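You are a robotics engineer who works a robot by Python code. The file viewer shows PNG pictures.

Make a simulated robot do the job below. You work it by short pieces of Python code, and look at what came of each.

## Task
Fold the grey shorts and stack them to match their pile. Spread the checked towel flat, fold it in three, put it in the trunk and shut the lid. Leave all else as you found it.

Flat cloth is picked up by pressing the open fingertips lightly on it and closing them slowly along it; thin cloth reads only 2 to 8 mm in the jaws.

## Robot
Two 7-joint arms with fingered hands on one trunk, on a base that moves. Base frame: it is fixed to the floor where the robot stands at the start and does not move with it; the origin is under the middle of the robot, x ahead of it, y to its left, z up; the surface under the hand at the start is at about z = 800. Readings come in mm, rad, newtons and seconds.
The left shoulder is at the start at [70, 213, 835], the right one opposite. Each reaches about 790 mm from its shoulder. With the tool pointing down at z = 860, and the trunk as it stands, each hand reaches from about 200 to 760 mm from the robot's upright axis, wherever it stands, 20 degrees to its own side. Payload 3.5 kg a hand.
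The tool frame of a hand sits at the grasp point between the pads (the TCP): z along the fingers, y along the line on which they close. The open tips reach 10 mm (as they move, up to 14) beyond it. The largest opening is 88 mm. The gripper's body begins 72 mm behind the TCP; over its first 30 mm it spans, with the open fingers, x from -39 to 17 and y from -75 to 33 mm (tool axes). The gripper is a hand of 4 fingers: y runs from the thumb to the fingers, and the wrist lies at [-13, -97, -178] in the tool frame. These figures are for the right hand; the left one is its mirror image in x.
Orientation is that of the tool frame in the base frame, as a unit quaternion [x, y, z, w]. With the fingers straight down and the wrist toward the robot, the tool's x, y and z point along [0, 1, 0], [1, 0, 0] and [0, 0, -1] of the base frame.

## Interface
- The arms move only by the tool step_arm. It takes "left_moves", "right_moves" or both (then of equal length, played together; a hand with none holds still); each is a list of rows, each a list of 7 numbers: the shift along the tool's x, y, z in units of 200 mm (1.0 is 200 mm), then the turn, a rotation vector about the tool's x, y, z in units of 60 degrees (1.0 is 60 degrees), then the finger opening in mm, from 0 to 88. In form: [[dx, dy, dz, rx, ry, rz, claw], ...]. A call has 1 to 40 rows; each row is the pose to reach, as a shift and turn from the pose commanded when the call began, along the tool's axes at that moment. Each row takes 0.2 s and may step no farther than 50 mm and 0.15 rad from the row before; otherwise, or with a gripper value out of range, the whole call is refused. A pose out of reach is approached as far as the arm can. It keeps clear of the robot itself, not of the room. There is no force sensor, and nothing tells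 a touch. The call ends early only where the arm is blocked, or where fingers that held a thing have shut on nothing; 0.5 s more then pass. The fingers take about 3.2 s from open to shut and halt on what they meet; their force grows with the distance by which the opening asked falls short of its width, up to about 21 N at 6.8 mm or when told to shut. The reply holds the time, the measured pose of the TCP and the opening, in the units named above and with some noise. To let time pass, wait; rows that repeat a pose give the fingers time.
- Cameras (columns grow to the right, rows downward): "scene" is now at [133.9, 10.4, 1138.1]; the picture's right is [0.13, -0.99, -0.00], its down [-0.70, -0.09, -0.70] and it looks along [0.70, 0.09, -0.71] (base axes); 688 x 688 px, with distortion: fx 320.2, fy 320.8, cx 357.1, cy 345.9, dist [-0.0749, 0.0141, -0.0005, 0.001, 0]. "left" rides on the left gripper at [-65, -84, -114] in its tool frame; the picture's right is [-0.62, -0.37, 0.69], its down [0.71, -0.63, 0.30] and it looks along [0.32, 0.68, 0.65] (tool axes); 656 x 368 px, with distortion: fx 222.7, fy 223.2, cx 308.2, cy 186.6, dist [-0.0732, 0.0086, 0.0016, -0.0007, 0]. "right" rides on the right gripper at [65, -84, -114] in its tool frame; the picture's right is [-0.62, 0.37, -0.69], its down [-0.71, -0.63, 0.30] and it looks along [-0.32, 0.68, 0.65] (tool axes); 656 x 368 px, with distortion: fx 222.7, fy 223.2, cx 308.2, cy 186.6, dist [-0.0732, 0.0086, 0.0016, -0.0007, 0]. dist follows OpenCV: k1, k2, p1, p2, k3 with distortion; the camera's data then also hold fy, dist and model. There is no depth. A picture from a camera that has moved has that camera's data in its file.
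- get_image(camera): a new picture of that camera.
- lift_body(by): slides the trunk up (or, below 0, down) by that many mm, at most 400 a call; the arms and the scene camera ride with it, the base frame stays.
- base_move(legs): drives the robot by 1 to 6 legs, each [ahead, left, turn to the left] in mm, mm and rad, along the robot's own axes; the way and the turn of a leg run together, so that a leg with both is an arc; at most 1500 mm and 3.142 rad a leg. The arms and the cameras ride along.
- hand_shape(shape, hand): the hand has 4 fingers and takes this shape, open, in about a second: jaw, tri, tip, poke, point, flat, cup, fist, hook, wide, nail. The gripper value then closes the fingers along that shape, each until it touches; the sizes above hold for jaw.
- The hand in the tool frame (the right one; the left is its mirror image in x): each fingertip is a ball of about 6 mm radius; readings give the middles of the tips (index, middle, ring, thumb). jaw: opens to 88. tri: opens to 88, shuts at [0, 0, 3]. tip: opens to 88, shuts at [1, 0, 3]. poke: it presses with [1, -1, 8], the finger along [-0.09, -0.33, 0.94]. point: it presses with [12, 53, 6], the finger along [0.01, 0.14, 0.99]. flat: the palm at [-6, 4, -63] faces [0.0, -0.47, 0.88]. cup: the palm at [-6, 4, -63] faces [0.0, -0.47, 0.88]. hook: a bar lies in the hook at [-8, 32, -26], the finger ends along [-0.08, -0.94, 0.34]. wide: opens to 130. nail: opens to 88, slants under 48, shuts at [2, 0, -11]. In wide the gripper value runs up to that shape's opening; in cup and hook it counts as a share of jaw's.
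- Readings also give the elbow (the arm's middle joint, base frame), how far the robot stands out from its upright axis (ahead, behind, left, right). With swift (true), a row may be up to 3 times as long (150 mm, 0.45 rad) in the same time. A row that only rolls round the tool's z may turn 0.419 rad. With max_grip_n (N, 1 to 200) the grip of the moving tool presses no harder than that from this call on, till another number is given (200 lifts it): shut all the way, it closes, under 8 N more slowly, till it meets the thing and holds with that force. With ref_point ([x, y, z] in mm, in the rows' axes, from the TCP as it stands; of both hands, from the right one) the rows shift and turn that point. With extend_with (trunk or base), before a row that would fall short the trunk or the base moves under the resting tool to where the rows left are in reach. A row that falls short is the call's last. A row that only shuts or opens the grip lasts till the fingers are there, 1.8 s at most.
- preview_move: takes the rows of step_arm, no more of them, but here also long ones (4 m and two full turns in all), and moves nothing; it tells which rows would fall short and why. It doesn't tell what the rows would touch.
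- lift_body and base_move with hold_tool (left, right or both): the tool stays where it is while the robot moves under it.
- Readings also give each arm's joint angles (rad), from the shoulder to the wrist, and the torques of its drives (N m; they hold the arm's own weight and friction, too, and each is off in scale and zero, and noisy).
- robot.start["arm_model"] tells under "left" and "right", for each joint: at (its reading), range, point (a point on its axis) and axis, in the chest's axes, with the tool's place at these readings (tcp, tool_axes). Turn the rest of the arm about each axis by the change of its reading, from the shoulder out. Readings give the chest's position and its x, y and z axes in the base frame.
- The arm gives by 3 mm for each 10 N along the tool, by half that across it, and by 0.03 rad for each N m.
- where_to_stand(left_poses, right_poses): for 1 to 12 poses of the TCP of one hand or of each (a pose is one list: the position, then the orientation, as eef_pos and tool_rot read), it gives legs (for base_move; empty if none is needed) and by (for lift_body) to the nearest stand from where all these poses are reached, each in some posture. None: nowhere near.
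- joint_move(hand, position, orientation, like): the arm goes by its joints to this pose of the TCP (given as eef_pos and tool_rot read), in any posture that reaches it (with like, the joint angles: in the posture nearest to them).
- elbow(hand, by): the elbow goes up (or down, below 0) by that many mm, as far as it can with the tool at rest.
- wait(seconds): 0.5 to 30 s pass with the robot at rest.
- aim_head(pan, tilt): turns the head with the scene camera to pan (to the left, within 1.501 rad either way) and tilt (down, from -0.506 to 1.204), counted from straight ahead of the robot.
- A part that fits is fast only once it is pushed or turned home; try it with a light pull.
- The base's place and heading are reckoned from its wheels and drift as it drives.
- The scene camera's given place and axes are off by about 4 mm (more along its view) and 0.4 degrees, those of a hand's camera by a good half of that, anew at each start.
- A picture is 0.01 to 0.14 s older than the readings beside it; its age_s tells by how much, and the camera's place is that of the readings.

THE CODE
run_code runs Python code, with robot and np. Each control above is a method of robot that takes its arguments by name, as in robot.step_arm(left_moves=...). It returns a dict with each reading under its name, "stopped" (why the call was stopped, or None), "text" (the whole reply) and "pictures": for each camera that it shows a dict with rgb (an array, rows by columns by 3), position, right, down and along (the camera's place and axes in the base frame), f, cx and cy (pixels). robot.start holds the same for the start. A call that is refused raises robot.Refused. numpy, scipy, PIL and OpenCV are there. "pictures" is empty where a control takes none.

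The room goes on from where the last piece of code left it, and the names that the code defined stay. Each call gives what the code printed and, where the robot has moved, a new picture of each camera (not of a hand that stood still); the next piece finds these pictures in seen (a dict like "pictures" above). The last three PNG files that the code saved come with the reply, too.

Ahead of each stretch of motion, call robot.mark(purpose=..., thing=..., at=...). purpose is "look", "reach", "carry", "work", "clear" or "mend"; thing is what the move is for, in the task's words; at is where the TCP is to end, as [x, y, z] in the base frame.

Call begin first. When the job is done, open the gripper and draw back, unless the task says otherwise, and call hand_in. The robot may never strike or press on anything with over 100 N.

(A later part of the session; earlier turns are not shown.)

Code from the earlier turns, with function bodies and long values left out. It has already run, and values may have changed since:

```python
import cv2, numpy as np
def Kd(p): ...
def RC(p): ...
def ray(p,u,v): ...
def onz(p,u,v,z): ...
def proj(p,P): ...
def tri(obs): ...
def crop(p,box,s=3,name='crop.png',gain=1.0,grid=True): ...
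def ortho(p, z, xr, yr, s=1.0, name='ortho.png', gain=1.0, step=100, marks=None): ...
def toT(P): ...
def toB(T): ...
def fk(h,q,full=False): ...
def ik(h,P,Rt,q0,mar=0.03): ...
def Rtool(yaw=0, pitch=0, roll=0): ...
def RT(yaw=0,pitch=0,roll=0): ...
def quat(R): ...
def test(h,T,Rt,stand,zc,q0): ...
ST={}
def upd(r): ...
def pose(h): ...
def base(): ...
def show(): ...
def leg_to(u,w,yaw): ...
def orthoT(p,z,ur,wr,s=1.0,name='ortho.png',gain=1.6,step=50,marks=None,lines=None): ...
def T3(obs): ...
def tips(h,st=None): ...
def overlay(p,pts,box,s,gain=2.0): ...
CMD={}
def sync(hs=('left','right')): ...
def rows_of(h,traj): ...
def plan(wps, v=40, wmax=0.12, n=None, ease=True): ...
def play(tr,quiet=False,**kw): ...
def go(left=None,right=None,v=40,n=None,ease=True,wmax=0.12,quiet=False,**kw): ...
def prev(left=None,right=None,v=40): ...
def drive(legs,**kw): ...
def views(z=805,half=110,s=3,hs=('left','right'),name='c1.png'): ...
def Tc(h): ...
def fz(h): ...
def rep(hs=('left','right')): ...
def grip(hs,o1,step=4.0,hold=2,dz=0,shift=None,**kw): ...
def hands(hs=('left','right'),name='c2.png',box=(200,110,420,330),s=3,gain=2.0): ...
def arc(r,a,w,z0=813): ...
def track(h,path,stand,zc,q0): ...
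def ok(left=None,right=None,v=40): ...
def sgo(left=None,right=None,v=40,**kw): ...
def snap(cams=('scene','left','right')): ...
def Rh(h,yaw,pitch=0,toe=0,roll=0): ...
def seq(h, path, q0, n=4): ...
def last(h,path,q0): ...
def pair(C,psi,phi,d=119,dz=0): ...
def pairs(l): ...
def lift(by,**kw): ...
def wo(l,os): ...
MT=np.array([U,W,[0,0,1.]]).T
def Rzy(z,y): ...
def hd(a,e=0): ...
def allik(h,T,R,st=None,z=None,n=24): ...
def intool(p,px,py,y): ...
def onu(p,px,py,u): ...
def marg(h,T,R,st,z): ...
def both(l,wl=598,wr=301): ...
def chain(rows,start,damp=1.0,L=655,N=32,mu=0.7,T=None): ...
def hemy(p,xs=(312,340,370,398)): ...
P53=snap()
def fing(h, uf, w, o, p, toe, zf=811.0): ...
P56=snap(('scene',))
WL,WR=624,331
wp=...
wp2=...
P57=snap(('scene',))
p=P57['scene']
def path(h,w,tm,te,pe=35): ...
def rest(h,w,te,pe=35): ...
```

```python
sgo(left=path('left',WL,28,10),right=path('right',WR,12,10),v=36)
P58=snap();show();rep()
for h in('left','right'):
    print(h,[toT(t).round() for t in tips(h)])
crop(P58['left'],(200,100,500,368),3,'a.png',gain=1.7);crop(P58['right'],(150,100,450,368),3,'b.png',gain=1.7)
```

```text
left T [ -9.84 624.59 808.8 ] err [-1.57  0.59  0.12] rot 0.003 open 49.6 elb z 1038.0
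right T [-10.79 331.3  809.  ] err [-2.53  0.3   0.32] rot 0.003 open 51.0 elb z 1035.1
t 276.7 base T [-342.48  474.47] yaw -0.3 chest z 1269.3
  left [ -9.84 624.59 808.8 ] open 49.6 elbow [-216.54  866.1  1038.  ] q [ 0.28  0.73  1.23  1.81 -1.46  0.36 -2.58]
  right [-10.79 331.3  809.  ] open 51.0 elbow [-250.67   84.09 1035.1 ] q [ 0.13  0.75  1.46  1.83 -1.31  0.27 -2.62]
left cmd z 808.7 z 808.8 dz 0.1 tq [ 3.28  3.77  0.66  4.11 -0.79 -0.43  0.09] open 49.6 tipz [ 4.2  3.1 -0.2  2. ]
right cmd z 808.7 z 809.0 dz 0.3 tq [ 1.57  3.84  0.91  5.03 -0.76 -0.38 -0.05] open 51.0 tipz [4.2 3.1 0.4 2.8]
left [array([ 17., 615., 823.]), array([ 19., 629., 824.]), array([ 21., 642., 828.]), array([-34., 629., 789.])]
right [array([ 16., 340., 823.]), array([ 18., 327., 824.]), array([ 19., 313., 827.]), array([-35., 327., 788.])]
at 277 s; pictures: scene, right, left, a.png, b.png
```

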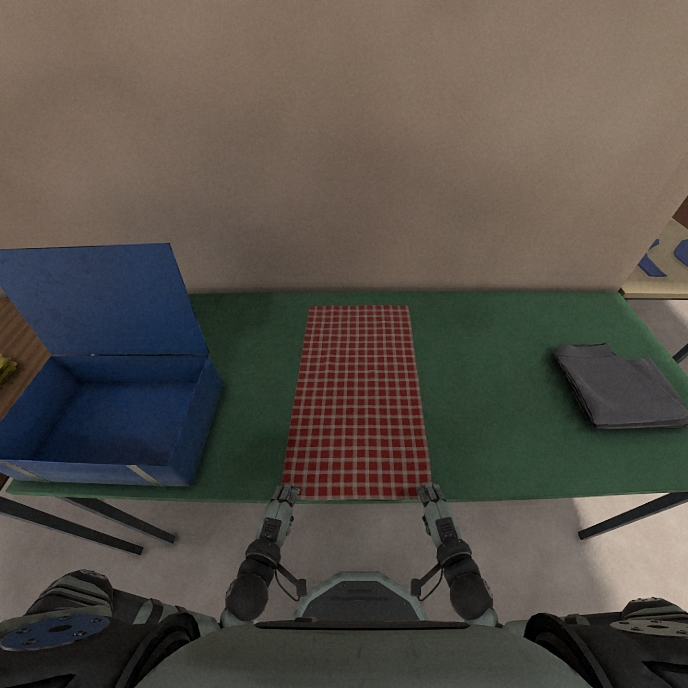

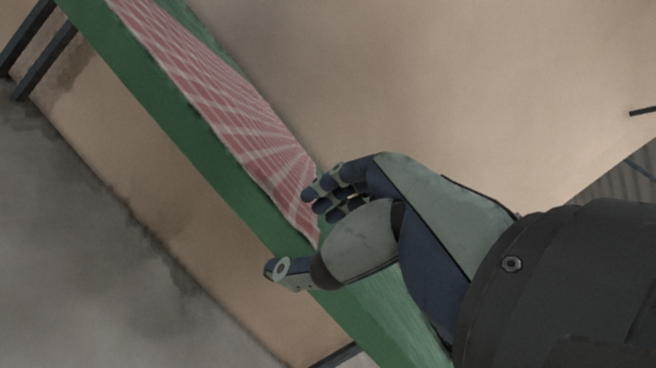

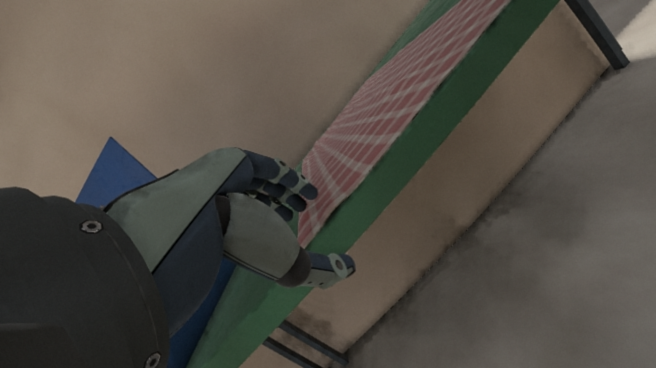

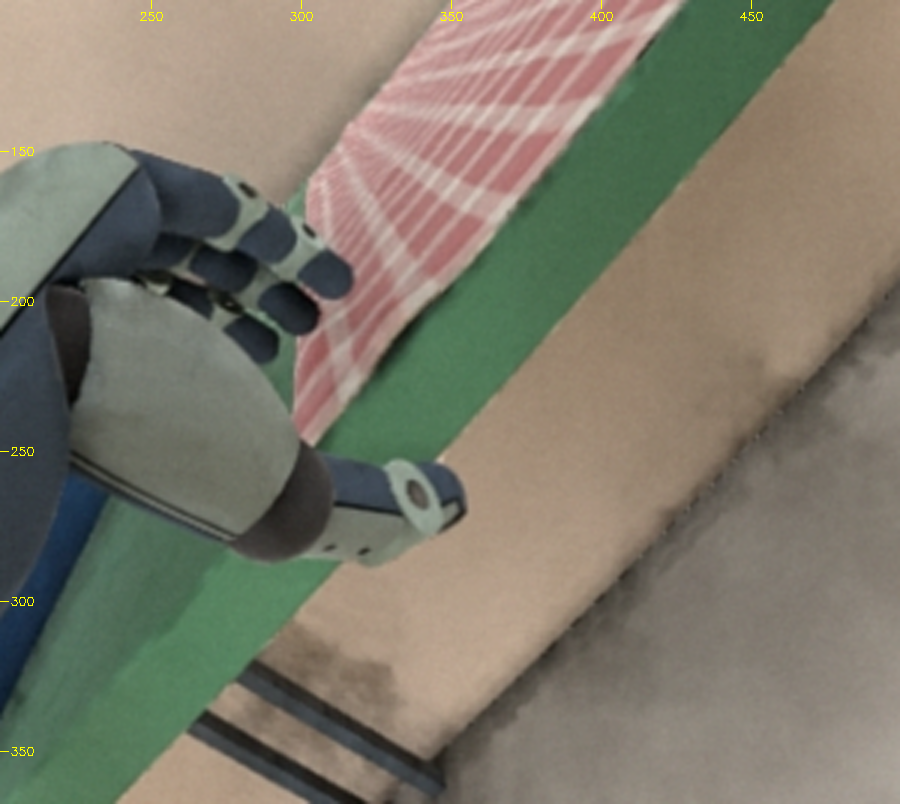

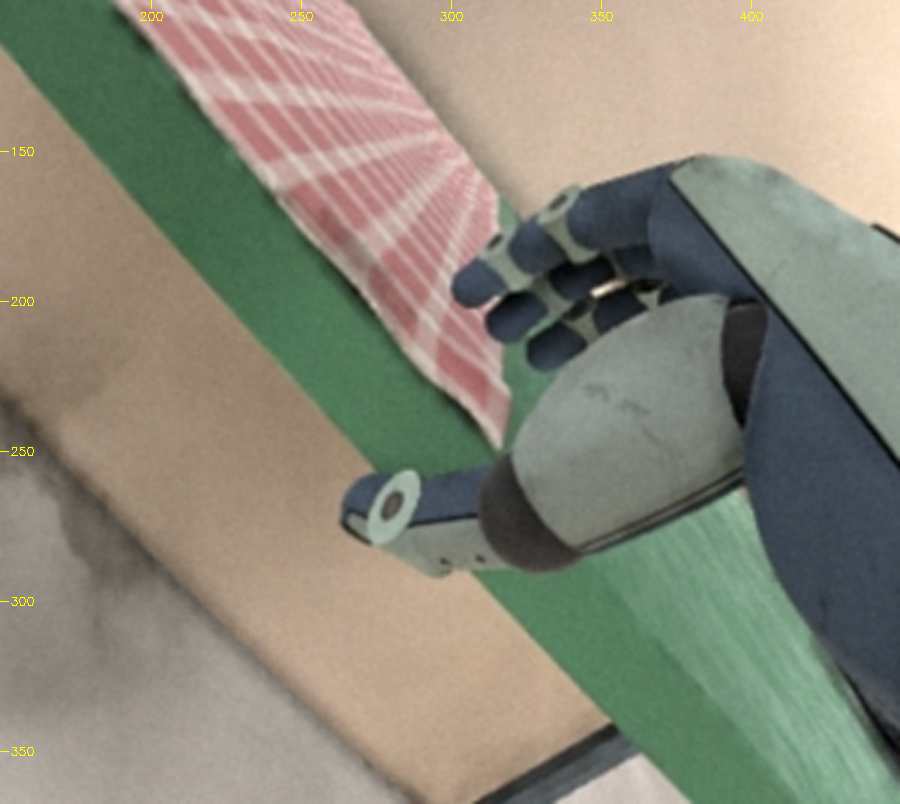

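```python
for z in(801,804,807):
    print(z,'R',[toT(onz(P58['right'],*q,z)).round() for q in[(317,250),(270,197),(220,138)]],'L',[toT(onz(P58['left'],*q,z)).round() for q in[(303,249),(350,193),(400,135)]])
sgo(left=[fing('left',20,WL,50,35,10,810)],right=[fing('right',21,WR,50,35,10,810)],v=6)
rep();show()
for h in('left','right'):
    print(h,[toT(t).round(1) for t in tips(h)])
```

```text
801 R [array([ 17., 297., 801.]), array([ 15., 357., 801.]), array([ 15., 415., 801.])] L [array([ 14., 654., 801.]), array([ 16., 594., 801.]), array([ 15., 537., 801.])]
804 R [array([  7., 302., 804.]), array([  5., 357., 804.]), array([  6., 412., 804.])] L [array([  5., 650., 804.]), array([  7., 594., 804.]), array([  5., 539., 804.])]
807 R [array([ -3., 306., 807.]), array([ -5., 358., 807.]), array([ -4., 410., 807.])] L [array([ -4., 646., 807.]), array([ -2., 593., 807.]), array([ -4., 542., 807.])]
left T [-10.14 624.25 794.7 ] err [-1.87  0.25  0.02] rot 0.003 open 49.6 elb z 1032.0
right T [-10.58 330.2  794.9 ] err [-3.31 -0.8   0.22] rot 0.004 open 51.2 elb z 1031.1
left cmd z 794.7 z 794.7 dz 0.0 tq [ 3.01  4.04  0.59  4.04 -0.91 -0.35  0.05] open 49.6 tipz [ 4.2  3.1 -0.2  2. ]
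right cmd z 794.7 z 794.9 dz 0.2 tq [ 1.31  3.38  0.72  4.99 -0.87 -0.27 -0.03] open 51.2 tipz [4.2 3.1 0.4 2.8]
t 277.7 base T [-342.48  474.47] yaw -0.3 chest z 1268.2
  left [-10.14 624.25 794.7 ] open 49.6 elbow [-230.17  862.78 1032.  ] q [ 0.21  0.72  1.33  1.75 -1.38  0.31 -2.55]
  right [-10.58 330.2  794.9 ] open 51.2 elbow [-250.71   89.66 1031.1 ] q [ 0.13  0.73  1.46  1.76 -1.29  0.26 -2.57]
left [array([ 16.6, 614.2, 809.1]), array([ 18.3, 628.5, 810. ]), array([ 20.3, 642. , 813.7]), array([-34. , 629. , 775.3])]
right [array([ 15.8, 339.3, 809.2]), array([ 17.9, 326.2, 810.4]), array([ 19.4, 312. , 813. ]), array([-34.5, 326. , 774.3])]
at 278 s; pictures: scene, right, left
```

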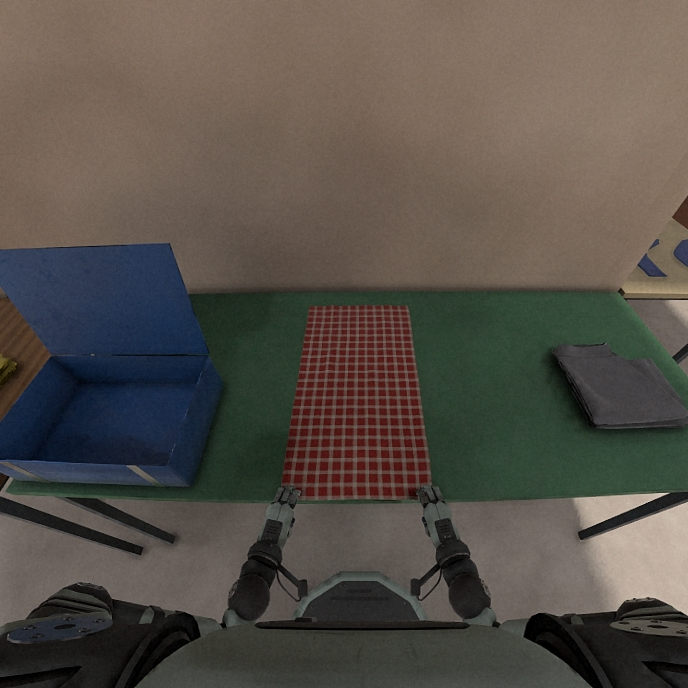

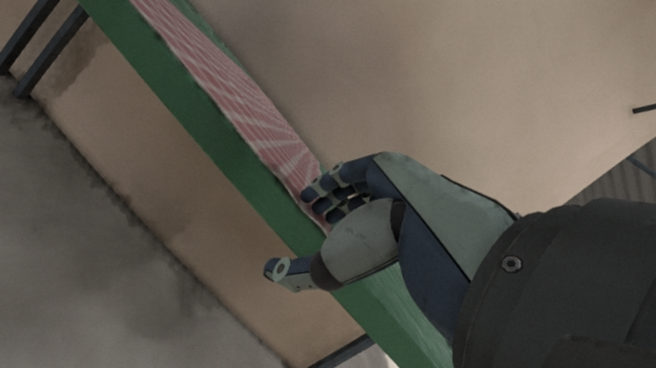

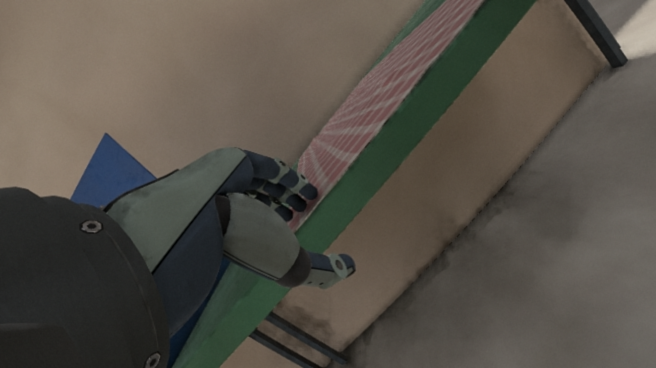

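```python
sgo(left=[fing('left',23,WL,50,35,10,807.3)],right=[fing('right',24,WR,50,35,10,807.3)],v=6)
rep()
for h in('left','right'):
    print(h,[toT(t).round(1) for t in tips(h)],np.array(ST[h+'_fingertips']).tolist())
P59=snap(('left','right'))
crop(P59['left'],(240,140,400,300),5,'a.png',gain=1.9);crop(P59['right'],(230,140,390,300),5,'b.png',gain=1.9)
```

```text
left T [ -8.11 624.3  793.2 ] err [-2.85  0.3   1.22] rot 0.002 open 50.1 elb z 1031.9
right T [ -7.98 330.15 794.  ] err [-3.71 -0.85  2.02] rot 0.008 open 51.5 elb z 1031.0
left cmd z 792.0 z 793.2 dz 1.2 tq [ 1.88  3.18  0.37  3.21 -0.47 -0.03  0.03] open 50.1 tipz [ 4.2  2.6 -0.2  2. ]
right cmd z 792.0 z 794.0 dz 2.0 tq [ 0.56  3.09  0.67  4.32 -0.51 -0.05 -0.06] open 51.5 tipz [3.7 3.1 0.4 2.8]
left [array([ 18.6, 614.3, 807.7]), array([ 20.8, 628.1, 809.5]), array([ 22.3, 642.1, 812.3]), array([-32. , 629.1, 773.7])] [[-5.2, 31.3, 4.2], [8.8, 32.1, 2.6], [22.8, 32.9, -0.2], [0.5, -31.1, 2.0]]
right [array([ 18.9, 340. , 809.5]), array([ 20.5, 326.1, 809.6]), array([ 21.9, 312. , 812.1]), array([-31.8, 325.9, 773.3])] [[5.0, 32.0, 3.7], [-8.9, 31.3, 3.1], [-23.1, 31.9, 0.4], [0.0, -31.7, 2.8]]
at 278 s; pictures: scene, a.png, b.png
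```

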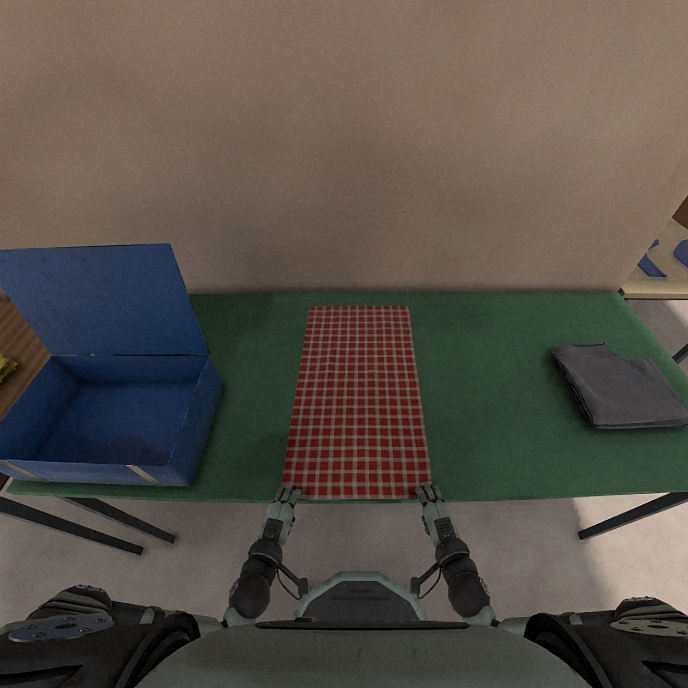

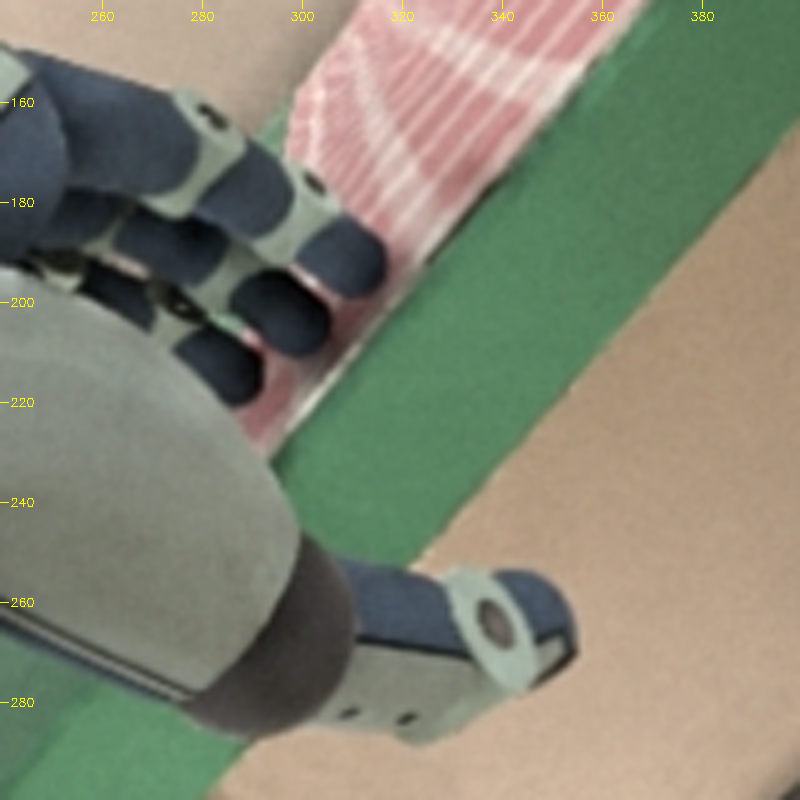

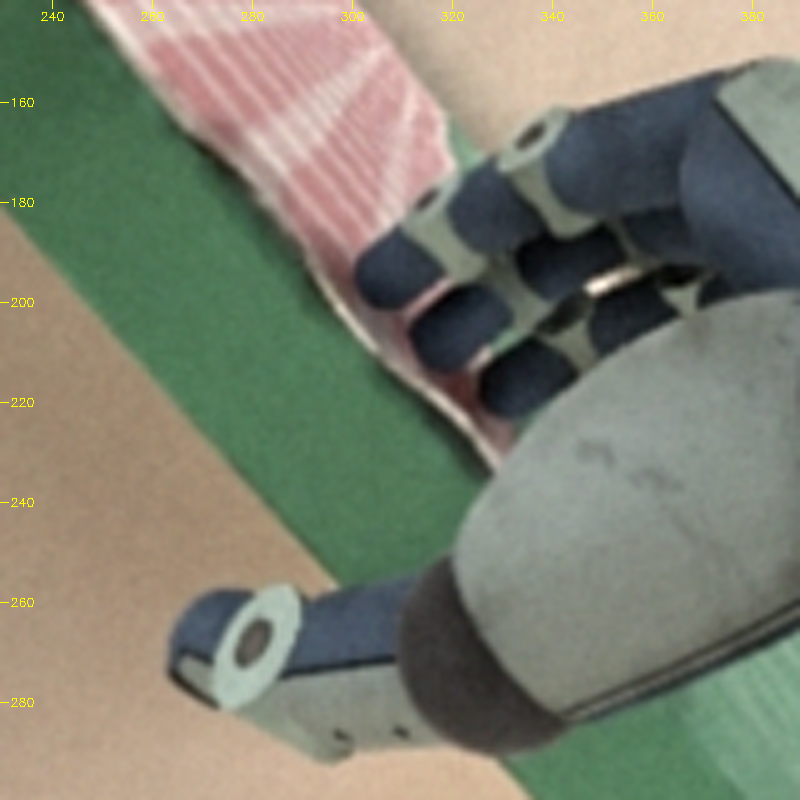

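```python
robot.mark(purpose='work',thing='checked towel',at=toB(fing('right',-5,WR,0,35,10,808)[0]).tolist())
sgo(left=[fing('left',1,WL,36,35,10,807.3)],right=[fing('right',1.5,WR,36,35,10,807.8)],v=6)
rep()
for h in('left','right'):
    print(h,[toT(t).round(1) for t in tips(h)])
P60=snap()
crop(P60['left'],(240,140,400,300),5,'a.png',gain=1.9);crop(P60['right'],(230,140,390,300),5,'b.png',gain=1.9)
orthoT(P60['scene'],802,(-80,120),(260,700),2.2,'c.png')
```

```text
left T [-24.1  624.24 796.6 ] err [-2.48  0.24  0.61] rot 0.004 open 37.0 elb z 1031.0
right T [-23.94 330.86 797.7 ] err [-2.82 -0.14  1.21] rot 0.005 open 34.2 elb z 1031.1
left cmd z 796.0 z 796.6 dz 0.6 tq [ 0.86  4.18 -0.03  3.72 -0.47 -0.07  0.02] open 37.0 tipz [ 3.1  3.2 -0.2  1.5]
right cmd z 796.5 z 797.7 dz 1.2 tq [-0.33  3.53  0.13  4.71 -0.58 -0.2  -0.02] open 34.2 tipz [2.8 3.4 0.  2. ]
left [array([ -3.6, 615.8, 807.9]), array([  0.6, 629. , 809.1]), array([ -1.2, 643.1, 810.4]), array([-42.8, 627.3, 781.5])]
right [array([ -3.6, 339.6, 809.5]), array([  0.1, 325.4, 809.6]), array([ -0.7, 310.8, 811.4]), array([-39.4, 329. , 784.2])]
at 280 s; pictures: scene, right, left, a.png, b.png, c.png
```

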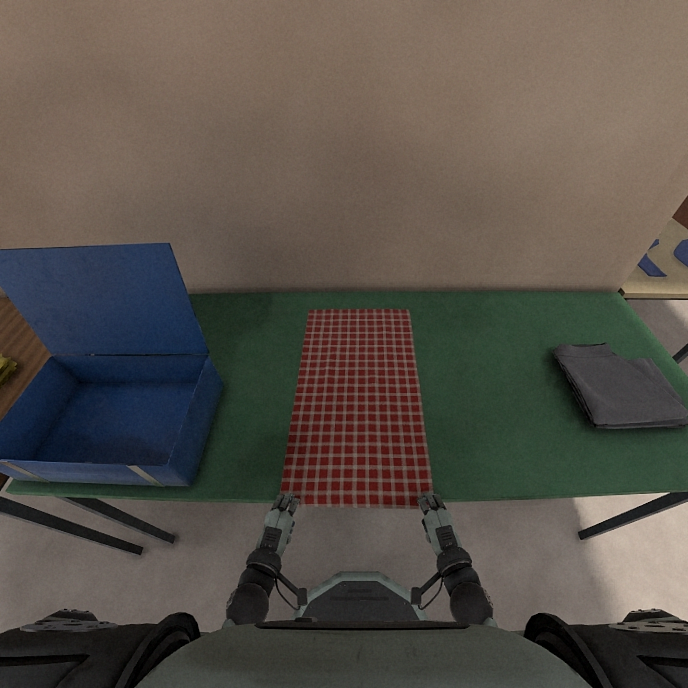

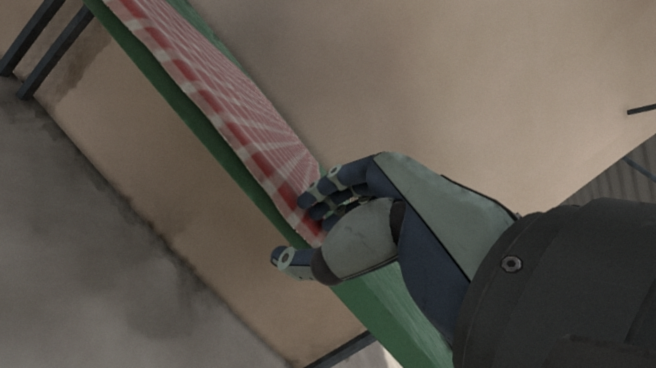

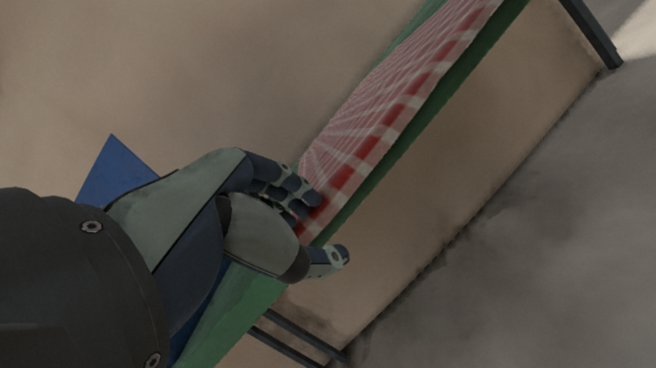

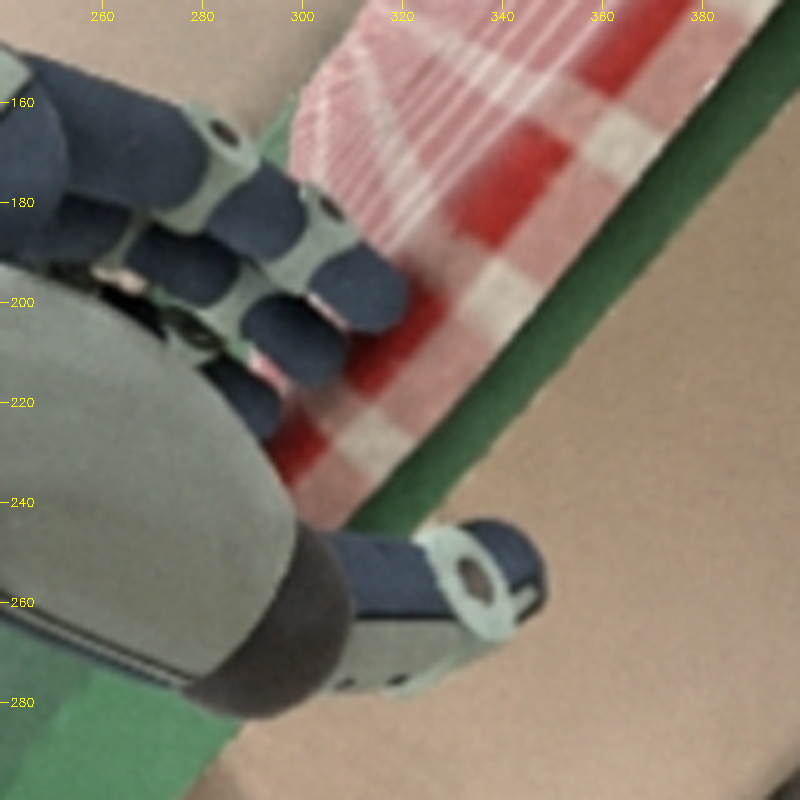

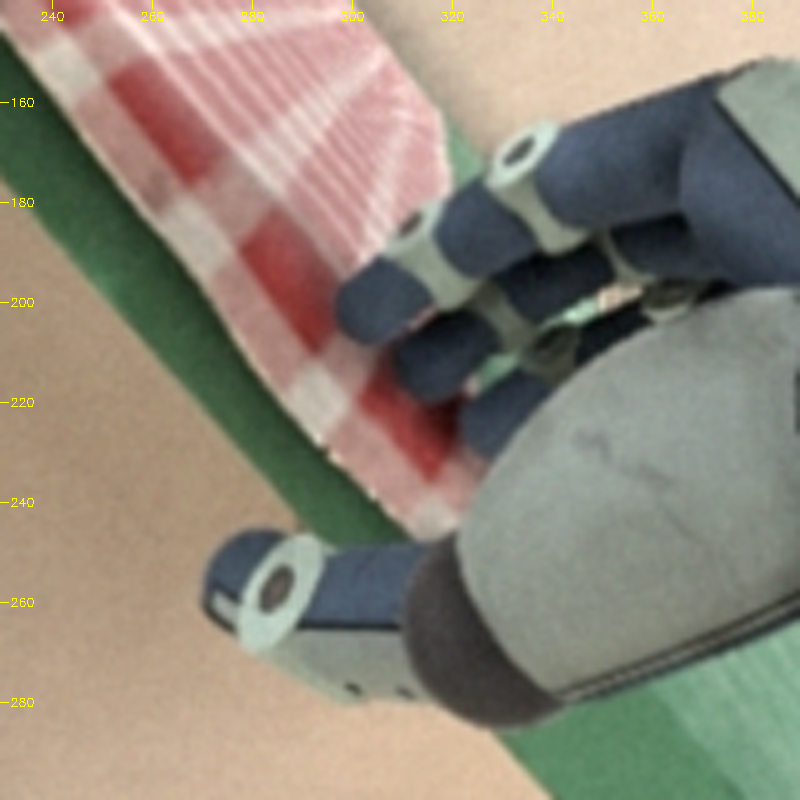

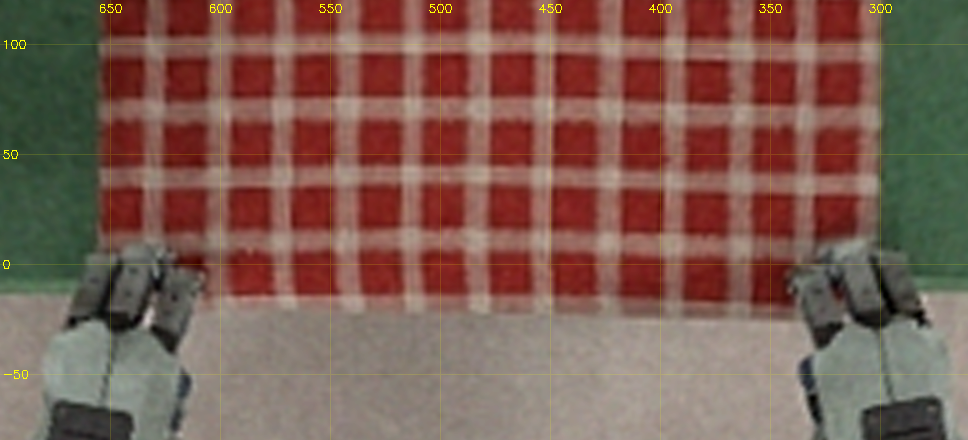

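```python
for u in(-18,-22,-26):
    print(u,'L',[onu(P60['left'],*q,u).round(1) for q in[(325,228),(348,202),(374,172)]],'R',[onu(P60['right'],*q,u).round(1) for q in[(312,245),(293,228),(268,194)]])
print('scene',[toT(onz(P60['scene'],*q,795)).round(1) for q in[(310,503.5),(400,506)]])
# lower edge of the table's face
print([onu(P60['left'],*q,-8).round(1) for q in[(340,228),(380,182)]],[onu(P60['right'],*q,-8).round(1) for q in[(280,235),(240,187)]])
for pe in(45,50,55):
    print(pe,ok(left=[fing('left',0,WL,36,pe,10,807.5),fing('left',-8,WL,0,pe,10,808),([-75,WL,828],Rh('left',0,35,10),0)],right=[fing('right',0,WR,36,pe,10,807.5),fing('right',-8,WR,0,pe,10,808),([-75,WR,828],Rh('right',0,35,10),0)],v=10))
```

```text
-18 L [array([-18. , 623.1, 792.4]), array([-18. , 598.3, 792.1]), array([-18. , 571.2, 791.9])] R [array([-18. , 311.4, 795.8]), array([-18. , 330.2, 793.4]), array([-18. , 360.1, 795.8])]
-22 L [array([-22. , 622. , 793.7]), array([-22. , 597.8, 793.4]), array([-22. , 571.5, 793.3])] R [array([-22., 313., 797.]), array([-22. , 331.3, 794.7]), array([-22. , 360.4, 797.1])]
-26 L [array([-26. , 620.9, 795.1]), array([-26. , 597.4, 794.8]), array([-26. , 571.8, 794.6])] R [array([-26. , 314.6, 798.2]), array([-26. , 332.3, 796. ]), array([-26. , 360.7, 798.3])]
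scene [array([-12.4, 583.6, 795. ]), array([-18.3, 379.4, 795. ])]
[array([ -8. , 618.7, 780. ]), array([ -8. , 573.1, 780. ])] [array([ -8. , 329.3, 778.6]), array([ -8. , 376.4, 780. ])]
45 True
50 True
55 True
at 280 s; pictures: scene
```

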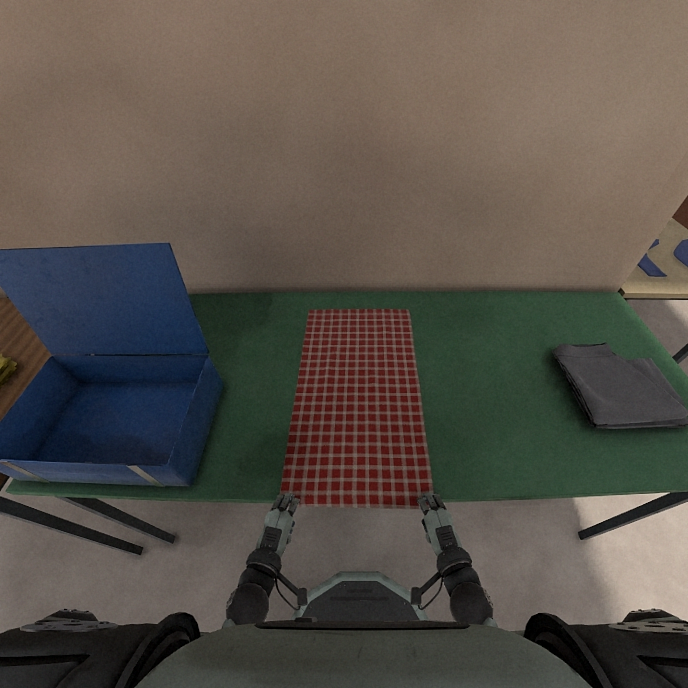

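```python
def cl(h,w,z): return [fing(h,1,w,36,55,10,z),fing(h,0,w,20,55,10,z),fing(h,-3,w,10,55,10,z+.5),fing(h,-7,w,0,53,10,z+2)]
tr=plan({'left':cl('left',WL,807.3),'right':cl('right',WR,807.8)},v=7,wmax=0.08,n=15)
for h in tr: tr[h]+=[tr[h][-1]]*3
play(tr);rep()
for h in('left','right'):
    print(h,[toT(t).round(1) for t in tips(h)],np.array(ST[h+'_fingertips']).tolist())
P61=snap()
crop(P61['left'],(240,140,400,300),5,'a.png',gain=1.9);crop(P61['right'],(230,140,390,300),5,'b.png',gain=1.9)
```

```text
STOPPED: stopped in row 18 (right hand): the held thing left the tool; the commanded pose is now the measured one
left T [-17.1 624.2 807.4] err [-2.62  0.2   1.09] rot 0.006 open 0.0 elb z 1010.0
right T [-17.98 330.73 807.4 ] err [-3.5  -0.27  0.59] rot 0.006 open 0.0 elb z 1010.1
t: 283.8
left_eef_pos: [574.1, 445.0, 807.4]
left_tool_rot: [0.78, 0.437, 0.218, 0.392]
left_opening: 0.0
left_shape: jaw
left_fingertips: [[-5.6, 2.0, 3.1], [8.9, 1.4, 3.9], [23.1, 2.5, 0.9], [1.0, -1.7, 0.8]]
left_joint angles: [-0.19, 0.578, 1.857, 1.522, -1.257, -0.272, -2.534]
left_joint torques: [0.76, 2.74, 0.34, 3.54, -0.85, -0.48, 0.1]
left_elbow: [371.0, 744.1, 1010.0]
right_eef_pos: [465.9, 172.2, 807.4]
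right_tool_rot: [0.691, 0.567, 0.284, 0.347]
right_opening: 0.0
right_shape: jaw
right_fingertips: [[6.2, 4.7, 4.1], [-8.5, 2.0, 2.8], [-23.1, 3.4, 0.7], [-1.1, 0.0, 0.9]]
right_joint angles: [-0.182, 0.581, 1.847, 1.524, -1.253, -0.271, -2.536]
right_joint torques: [-0.82, 1.55, 0.39, 4.71, -0.94, -0.52, -0.02]
right_elbow: [112.9, 91.1, 1010.1]
left joints allow a turn about the tool's z of: [0.698, -2.618]
right joints allow a turn about the tool's z of: [2.618, -0.698]
trunk travel left (down, up): [-832.0, 8.0]
robot x, y, heading: [216.5, 424.7, -0.38]
stands out: [340.0, 260.0, 420.0, 420.0]
chest position: [215.4, 428.4, 1268.4]
chest axes: [[0.929, -0.37, -0.0005], [0.37, 0.929, 0.0], [0.0004, -0.0002, 1.0]]
head pan, tilt: [0.0, 0.848]
stopped in row 18 (right hand): the held thing left the tool; the commanded pose is now the measured one
left cmd z 806.3 z 807.4 dz 1.1 tq [ 0.76  2.74  0.34  3.54 -0.85 -0.48  0.1 ] open 0.0 tipz [3.1 3.9 0.9 0.8]
right cmd z 806.8 z 807.4 dz 0.6 tq [-0.82  1.55  0.39  4.71 -0.94 -0.52 -0.02] open 0.0 tipz [4.1 2.8 0.7 0.9]
left [array([-14.5, 618. , 807.2]), array([-11.6, 632.3, 806.2]), array([-10.9, 646.6, 808.8]), array([-17.3, 625.2, 805.6])] [[-5.6, 2.0, 3.1], [8.9, 1.4, 3.9], [23.1, 2.5, 0.9], [1.0, -1.7, 0.8]]
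right [array([-13.1, 337.9, 808.7]), array([-13.1, 323. , 807.3]), array([-11.3, 308.5, 809.7]), array([-17.1, 329.8, 806.9])] [[6.2, 4.7, 4.1], [-8.5, 2.0, 2.8], [-23.1, 3.4, 0.7], [-1.1, 0.0, 0.9]]
at 284 s; pictures: scene, right, left, a.png, b.png
```

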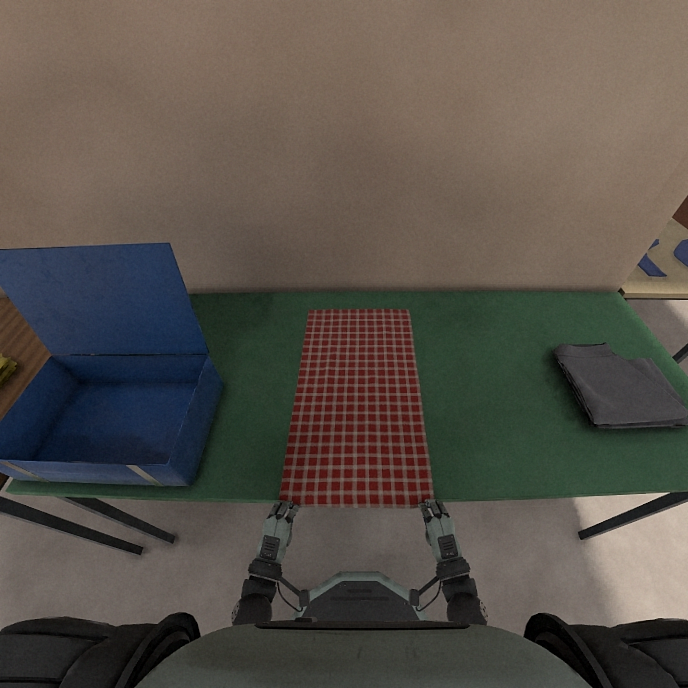

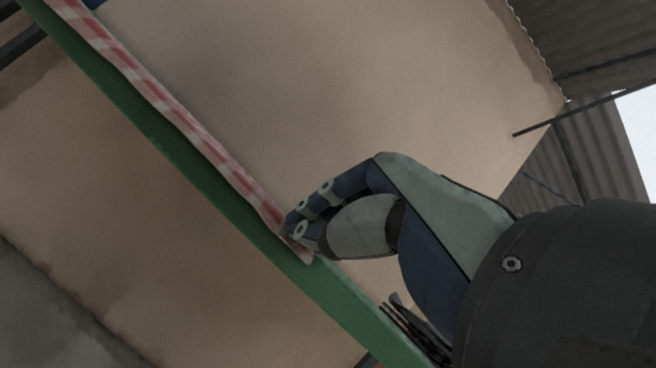

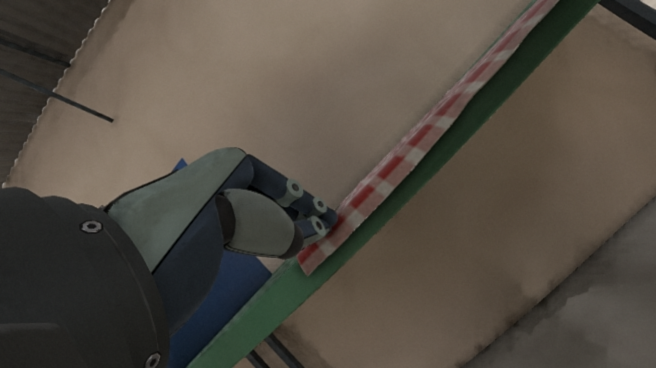

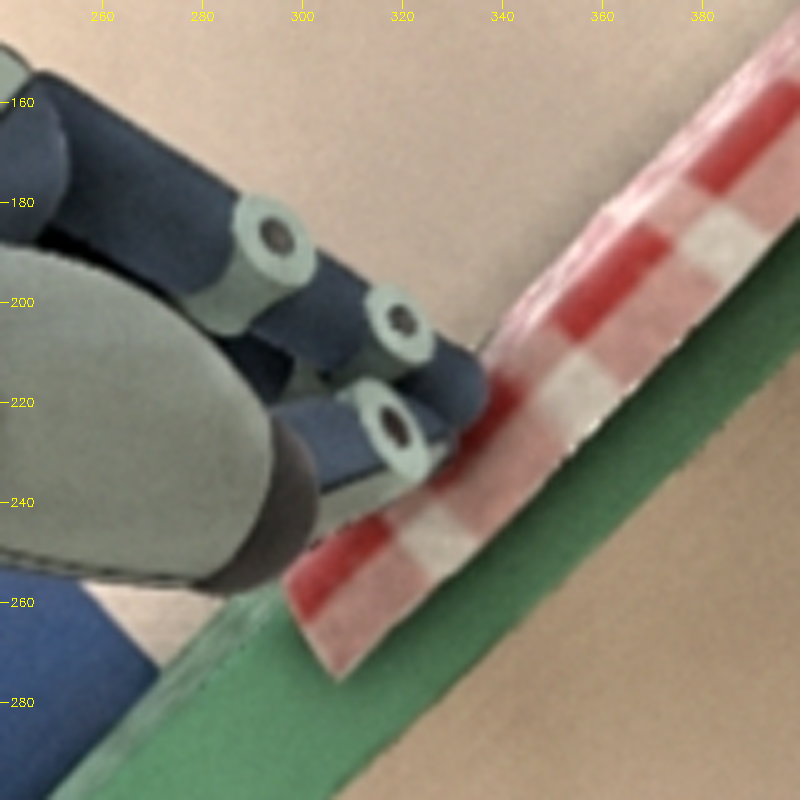

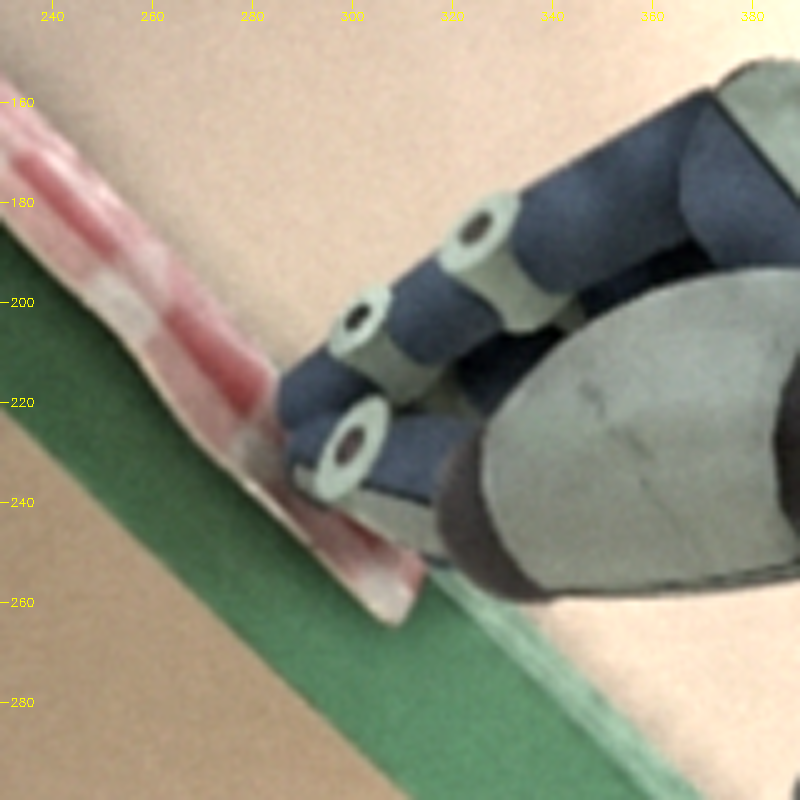

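```python
def edgepts(p,h):
    # lower edge of the table's green face, along several columns
    im=p['rgb'].astype(float);g=im[...,1]-im[...,0]
    xs=range(380,470,10) if h=='left' else range(160,250,10);out=[]
    for x in xs:
        c=g[:,x];ys=np.where(c>12)[0]
        if len(ys)==0: continue
        y=ys.max()
        a=c[y-3];b=c[min(y+4,367)];m=(a+b)/2
        for k in range(y-3,y+4):
            if c[k]>=m>c[k+1]: out.append((x,k+(c[k]-m)/(c[k]-c[k+1])));break
    return out
def uzline(p,pts):
    c=toT(p['position']);sl=[]
    for q in pts:
        X=onu(p,*q,c[0]+100);sl.append((X[2]-c[2])/100)
    return c[0],c[2],np.median(sl),np.std(sl)
def inter(Ls):
    A=np.array([[-l[2],1] for l in Ls]);b=np.array([l[1]-l[2]*l[0] for l in Ls]);x=np.linalg.lstsq(A,b,rcond=None)[0];return x,(A@x-b).round(1)
for h in('left','right'):
    Ls=[uzline(P[h],edgepts(P[h],h)) for P in(P53,P58,P59,P60,P61)]
    print(h,np.round(Ls,3).tolist());print(inter(Ls[1:]),inter(Ls))
for u in(-16,-20,-24):
    print(u,'L',[onu(P61['left'],*q,u).round(1) for q in[(307,276),(335,249),(360,222),(390,191)]],'R',[onu(P61['right'],*q,u).round(1) for q in[(309,265),(280,237),(258,210)]])
print('top edge',[onu(P61['left'],*q,-6).round(1) for q in[(280,275),(260,293)]],[onu(P61['right'],*q,-6).round(1) for q in[(330,270),(350,288)]])
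orthoT(P61['scene'],798,(-80,120),(260,700),2.2,'c.png')
```

```text
left [[-192.952, 933.3, -0.401, 0.077], [-152.365, 854.9, -0.497, 0.001], [-150.417, 838.9, -0.403, 0.001], [-166.406, 842.4, -0.384, 0.002], [-167.008, 809.2, -0.194, 0.0]]
(array([  7.87, 775.22]), array([ 0. ,  0.1, -0.2,  0. ])) (array([ 47.59, 775.78]), array([-61. ,  20.3,  16.7,  15.7,   8.3]))
right [[-191.525, 933.3, -0.335, 0.068], [-152.895, 853.4, -0.493, 0.001], [-150.302, 837.7, -0.403, 0.001], [-166.64, 841.8, -0.389, 0.001], [-167.188, 808.3, -0.193, 0.001]]
(array([  6.26, 774.72]), array([-0.2,  0.2,  0.2, -0.1])) (array([-46.06, 812.16]), array([-72.4,  11.4,  16.5,  17.3,  27.2]))
-16 L [array([-16. , 655. , 790.9]), array([-16. , 626.6, 790.7]), array([-16. , 601.5, 791.7]), array([-16. , 573.4, 792. ])] R [array([-16. , 304.7, 795.2]), array([-16. , 333.7, 794.8]), array([-16. , 357.3, 797. ])]
-20 L [array([-20. , 653.1, 791.4]), array([-20. , 625.5, 791.2]), array([-20. , 601. , 792.2]), array([-20. , 573.7, 792.5])] R [array([-20. , 306.4, 795.5]), array([-20. , 334.7, 795.1]), array([-20. , 357.6, 797.3])]
-24 L [array([-24. , 651.2, 791.9]), array([-24. , 624.4, 791.7]), array([-24. , 600.6, 792.6]), array([-24. , 573.9, 792.9])] R [array([-24. , 308.1, 795.9]), array([-24. , 335.6, 795.5]), array([-24. , 357.9, 797.6])]
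top edge [array([ -6. , 675.2, 804.5]), array([ -6. , 698.8, 805.6])] [array([ -6. , 285.3, 802.7]), array([ -6. , 262.2, 803.8])]
at 284 s; pictures: c.png
```

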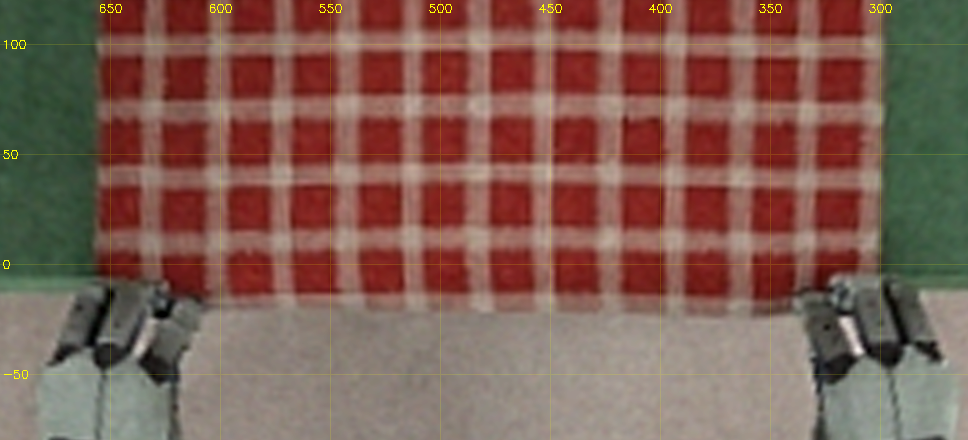

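```python
sync()
for h in('left','right'): CMD[h][2]=0.
robot.mark(purpose='mend',thing='checked towel',at=toB(fing('right',22,WR,32,60,10,807.5)[0]).tolist())
def ap(h,w,z): return [fing(h,-6,w,36,58,10,822),fing(h,8,w,44,60,10,816),fing(h,21,w,42,60,10,813),fing(h,22,w,34,60,10,z)]
sgo(left=ap('left',WL+1,807.3),right=ap('right',WR-1,807.5),v=10)
rep()
for h in('left','right'):
    print(h,[toT(t).round(1) for t in tips(h)])
P62=snap(('left','right'))
crop(P62['left'],(240,140,400,300),5,'a.png',gain=1.9);crop(P62['right'],(230,140,390,300),5,'b.png',gain=1.9)
```

```text
left T [  7.19 625.27 789.2 ] err [0.64 0.27 0.32] rot 0.006 open 35.3 elb z 989.9
right T [  6.1  330.42 790.4 ] err [-0.45  0.42  1.32] rot 0.002 open 35.0 elb z 990.0
left cmd z 788.9 z 789.2 dz 0.3 tq [ 1.13  2.    0.16  2.96 -0.76 -0.07  0.04] open 35.3 tipz [3.7 3.3 1.1 2.3]
right cmd z 789.1 z 790.4 dz 1.3 tq [-1.22  1.72  0.37  3.59 -0.66  0.08 -0.06] open 35.0 tipz [3.8 3.5 0.  1.8]
left [array([ 21.2, 617.1, 808.2]), array([ 22.9, 631.5, 807.7]), array([ 23.8, 645.6, 809.3]), array([ -2.9, 626.9, 766.8])]
right [array([ 19.9, 337.9, 808.7]), array([ 22.7, 323.7, 809.8]), array([ 21.4, 309.9, 810.4]), array([ -4.1, 328.4, 768.7])]
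at 288 s; pictures: scene, right, left, a.png, b.png
```

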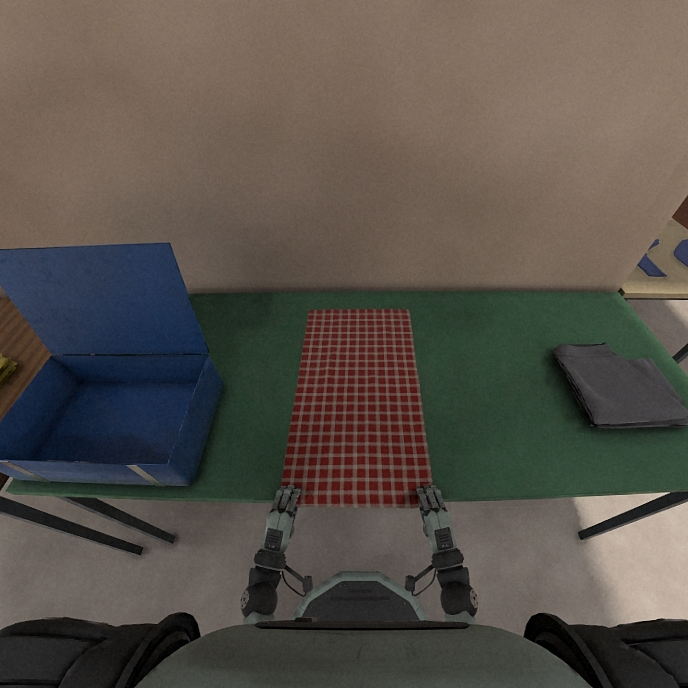

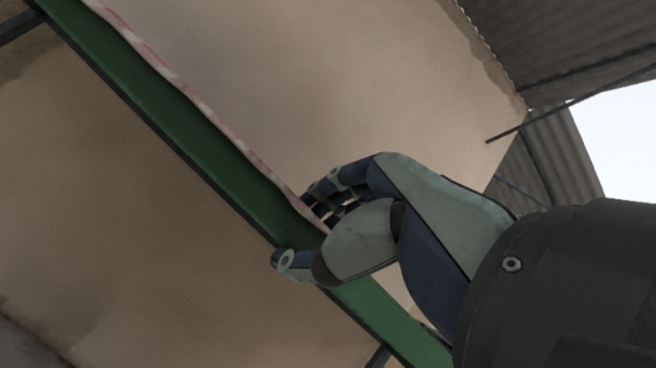

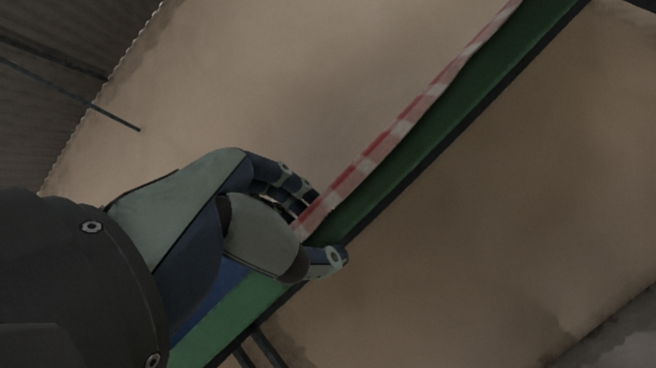

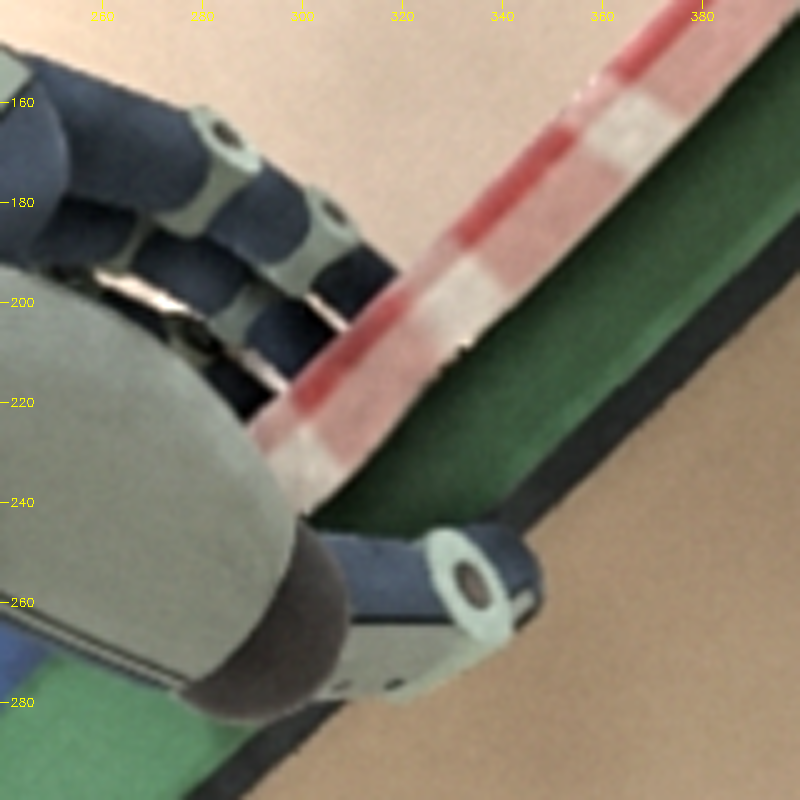

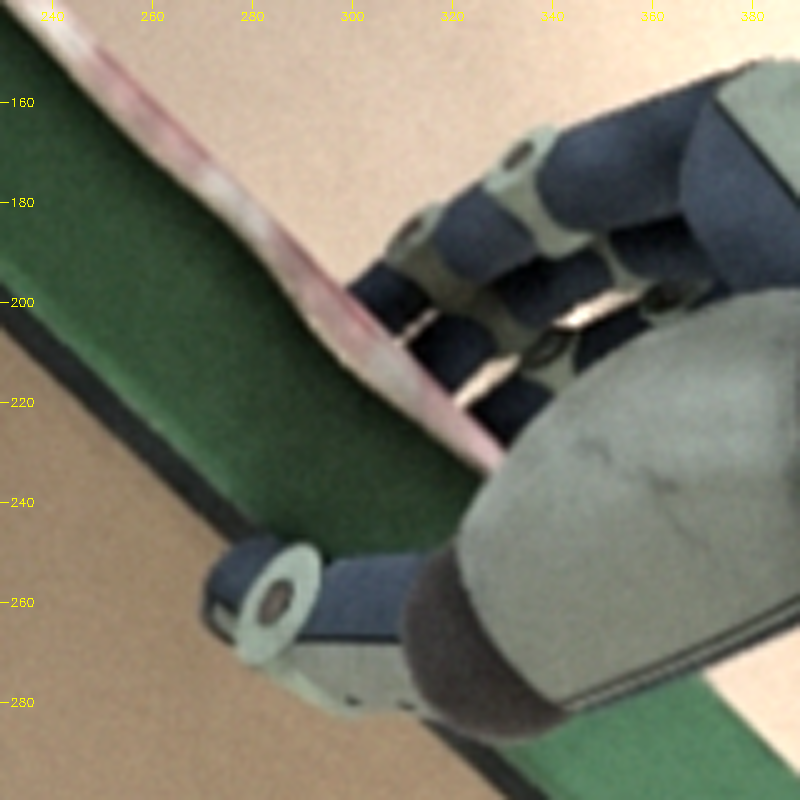

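```python
def cl(h,w,z): return [fing(h,20,w,30,60,10,z),fing(h,16,w,20,57,10,z),fing(h,11,w,8,50,10,z),fing(h,8,w,0,45,10,z+1)]
tr=plan({'left':cl('left',WL+1,806.3),'right':cl('right',WR-1,807.3)},v=7,wmax=0.08,n=10)
for h in tr: tr[h]+=[tr[h][-1]]*3
r=play(tr);rep()
for h in('left','right'):
    print(h,[toT(t).round(1) for t in tips(h)],np.array(ST[h+'_fingertips']).tolist())
P63=snap(('left','right'))
crop(P63['left'],(240,140,400,300),5,'a.png',gain=1.9);crop(P63['right'],(230,140,390,300),5,'b.png',gain=1.9)
```

```text
left T [  0.13 624.64 805.  ] err [-0.04 -0.36 -0.18] rot 0.006 open 10.1 elb z 1019.1
right T [ -0.4  329.47 806.6 ] err [-0.57 -0.53  0.42] rot 0.004 open 10.4 elb z 1019.9
left cmd z 805.2 z 805.0 dz -0.2 tq [ 2.16  2.89  1.64  3.93 -1.07 -0.44 -0.01] open 10.1 tipz [ 2.2  1.6 -0.1  0.6]
right cmd z 806.2 z 806.6 dz 0.4 tq [ 0.69  2.09  1.48  5.43 -1.02 -0.73  0.03] open 10.4 tipz [ 2.2  3.1 -0.6  0.9]
left [array([  6.4, 619.6, 808.9]), array([  9.4, 633. , 810.4]), array([  7.3, 646.3, 808.4]), array([ -4.7, 623.8, 799.6])] [[-3.8, 7.8, 2.2], [9.9, 9.2, 1.6], [22.6, 4.6, -0.1], [-1.7, -7.1, 0.6]]
right [array([  6.2, 335.7, 811. ]), array([  9.8, 322.6, 811. ]), array([  7.3, 306.8, 811. ]), array([ -5.8, 330.2, 800.2])] [[5.0, 8.5, 2.2], [-8.6, 9.4, 3.1], [-23.7, 5.6, -0.6], [1.7, -8.2, 0.9]]
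at 291 s; pictures: scene, right, left, a.png, b.png
```

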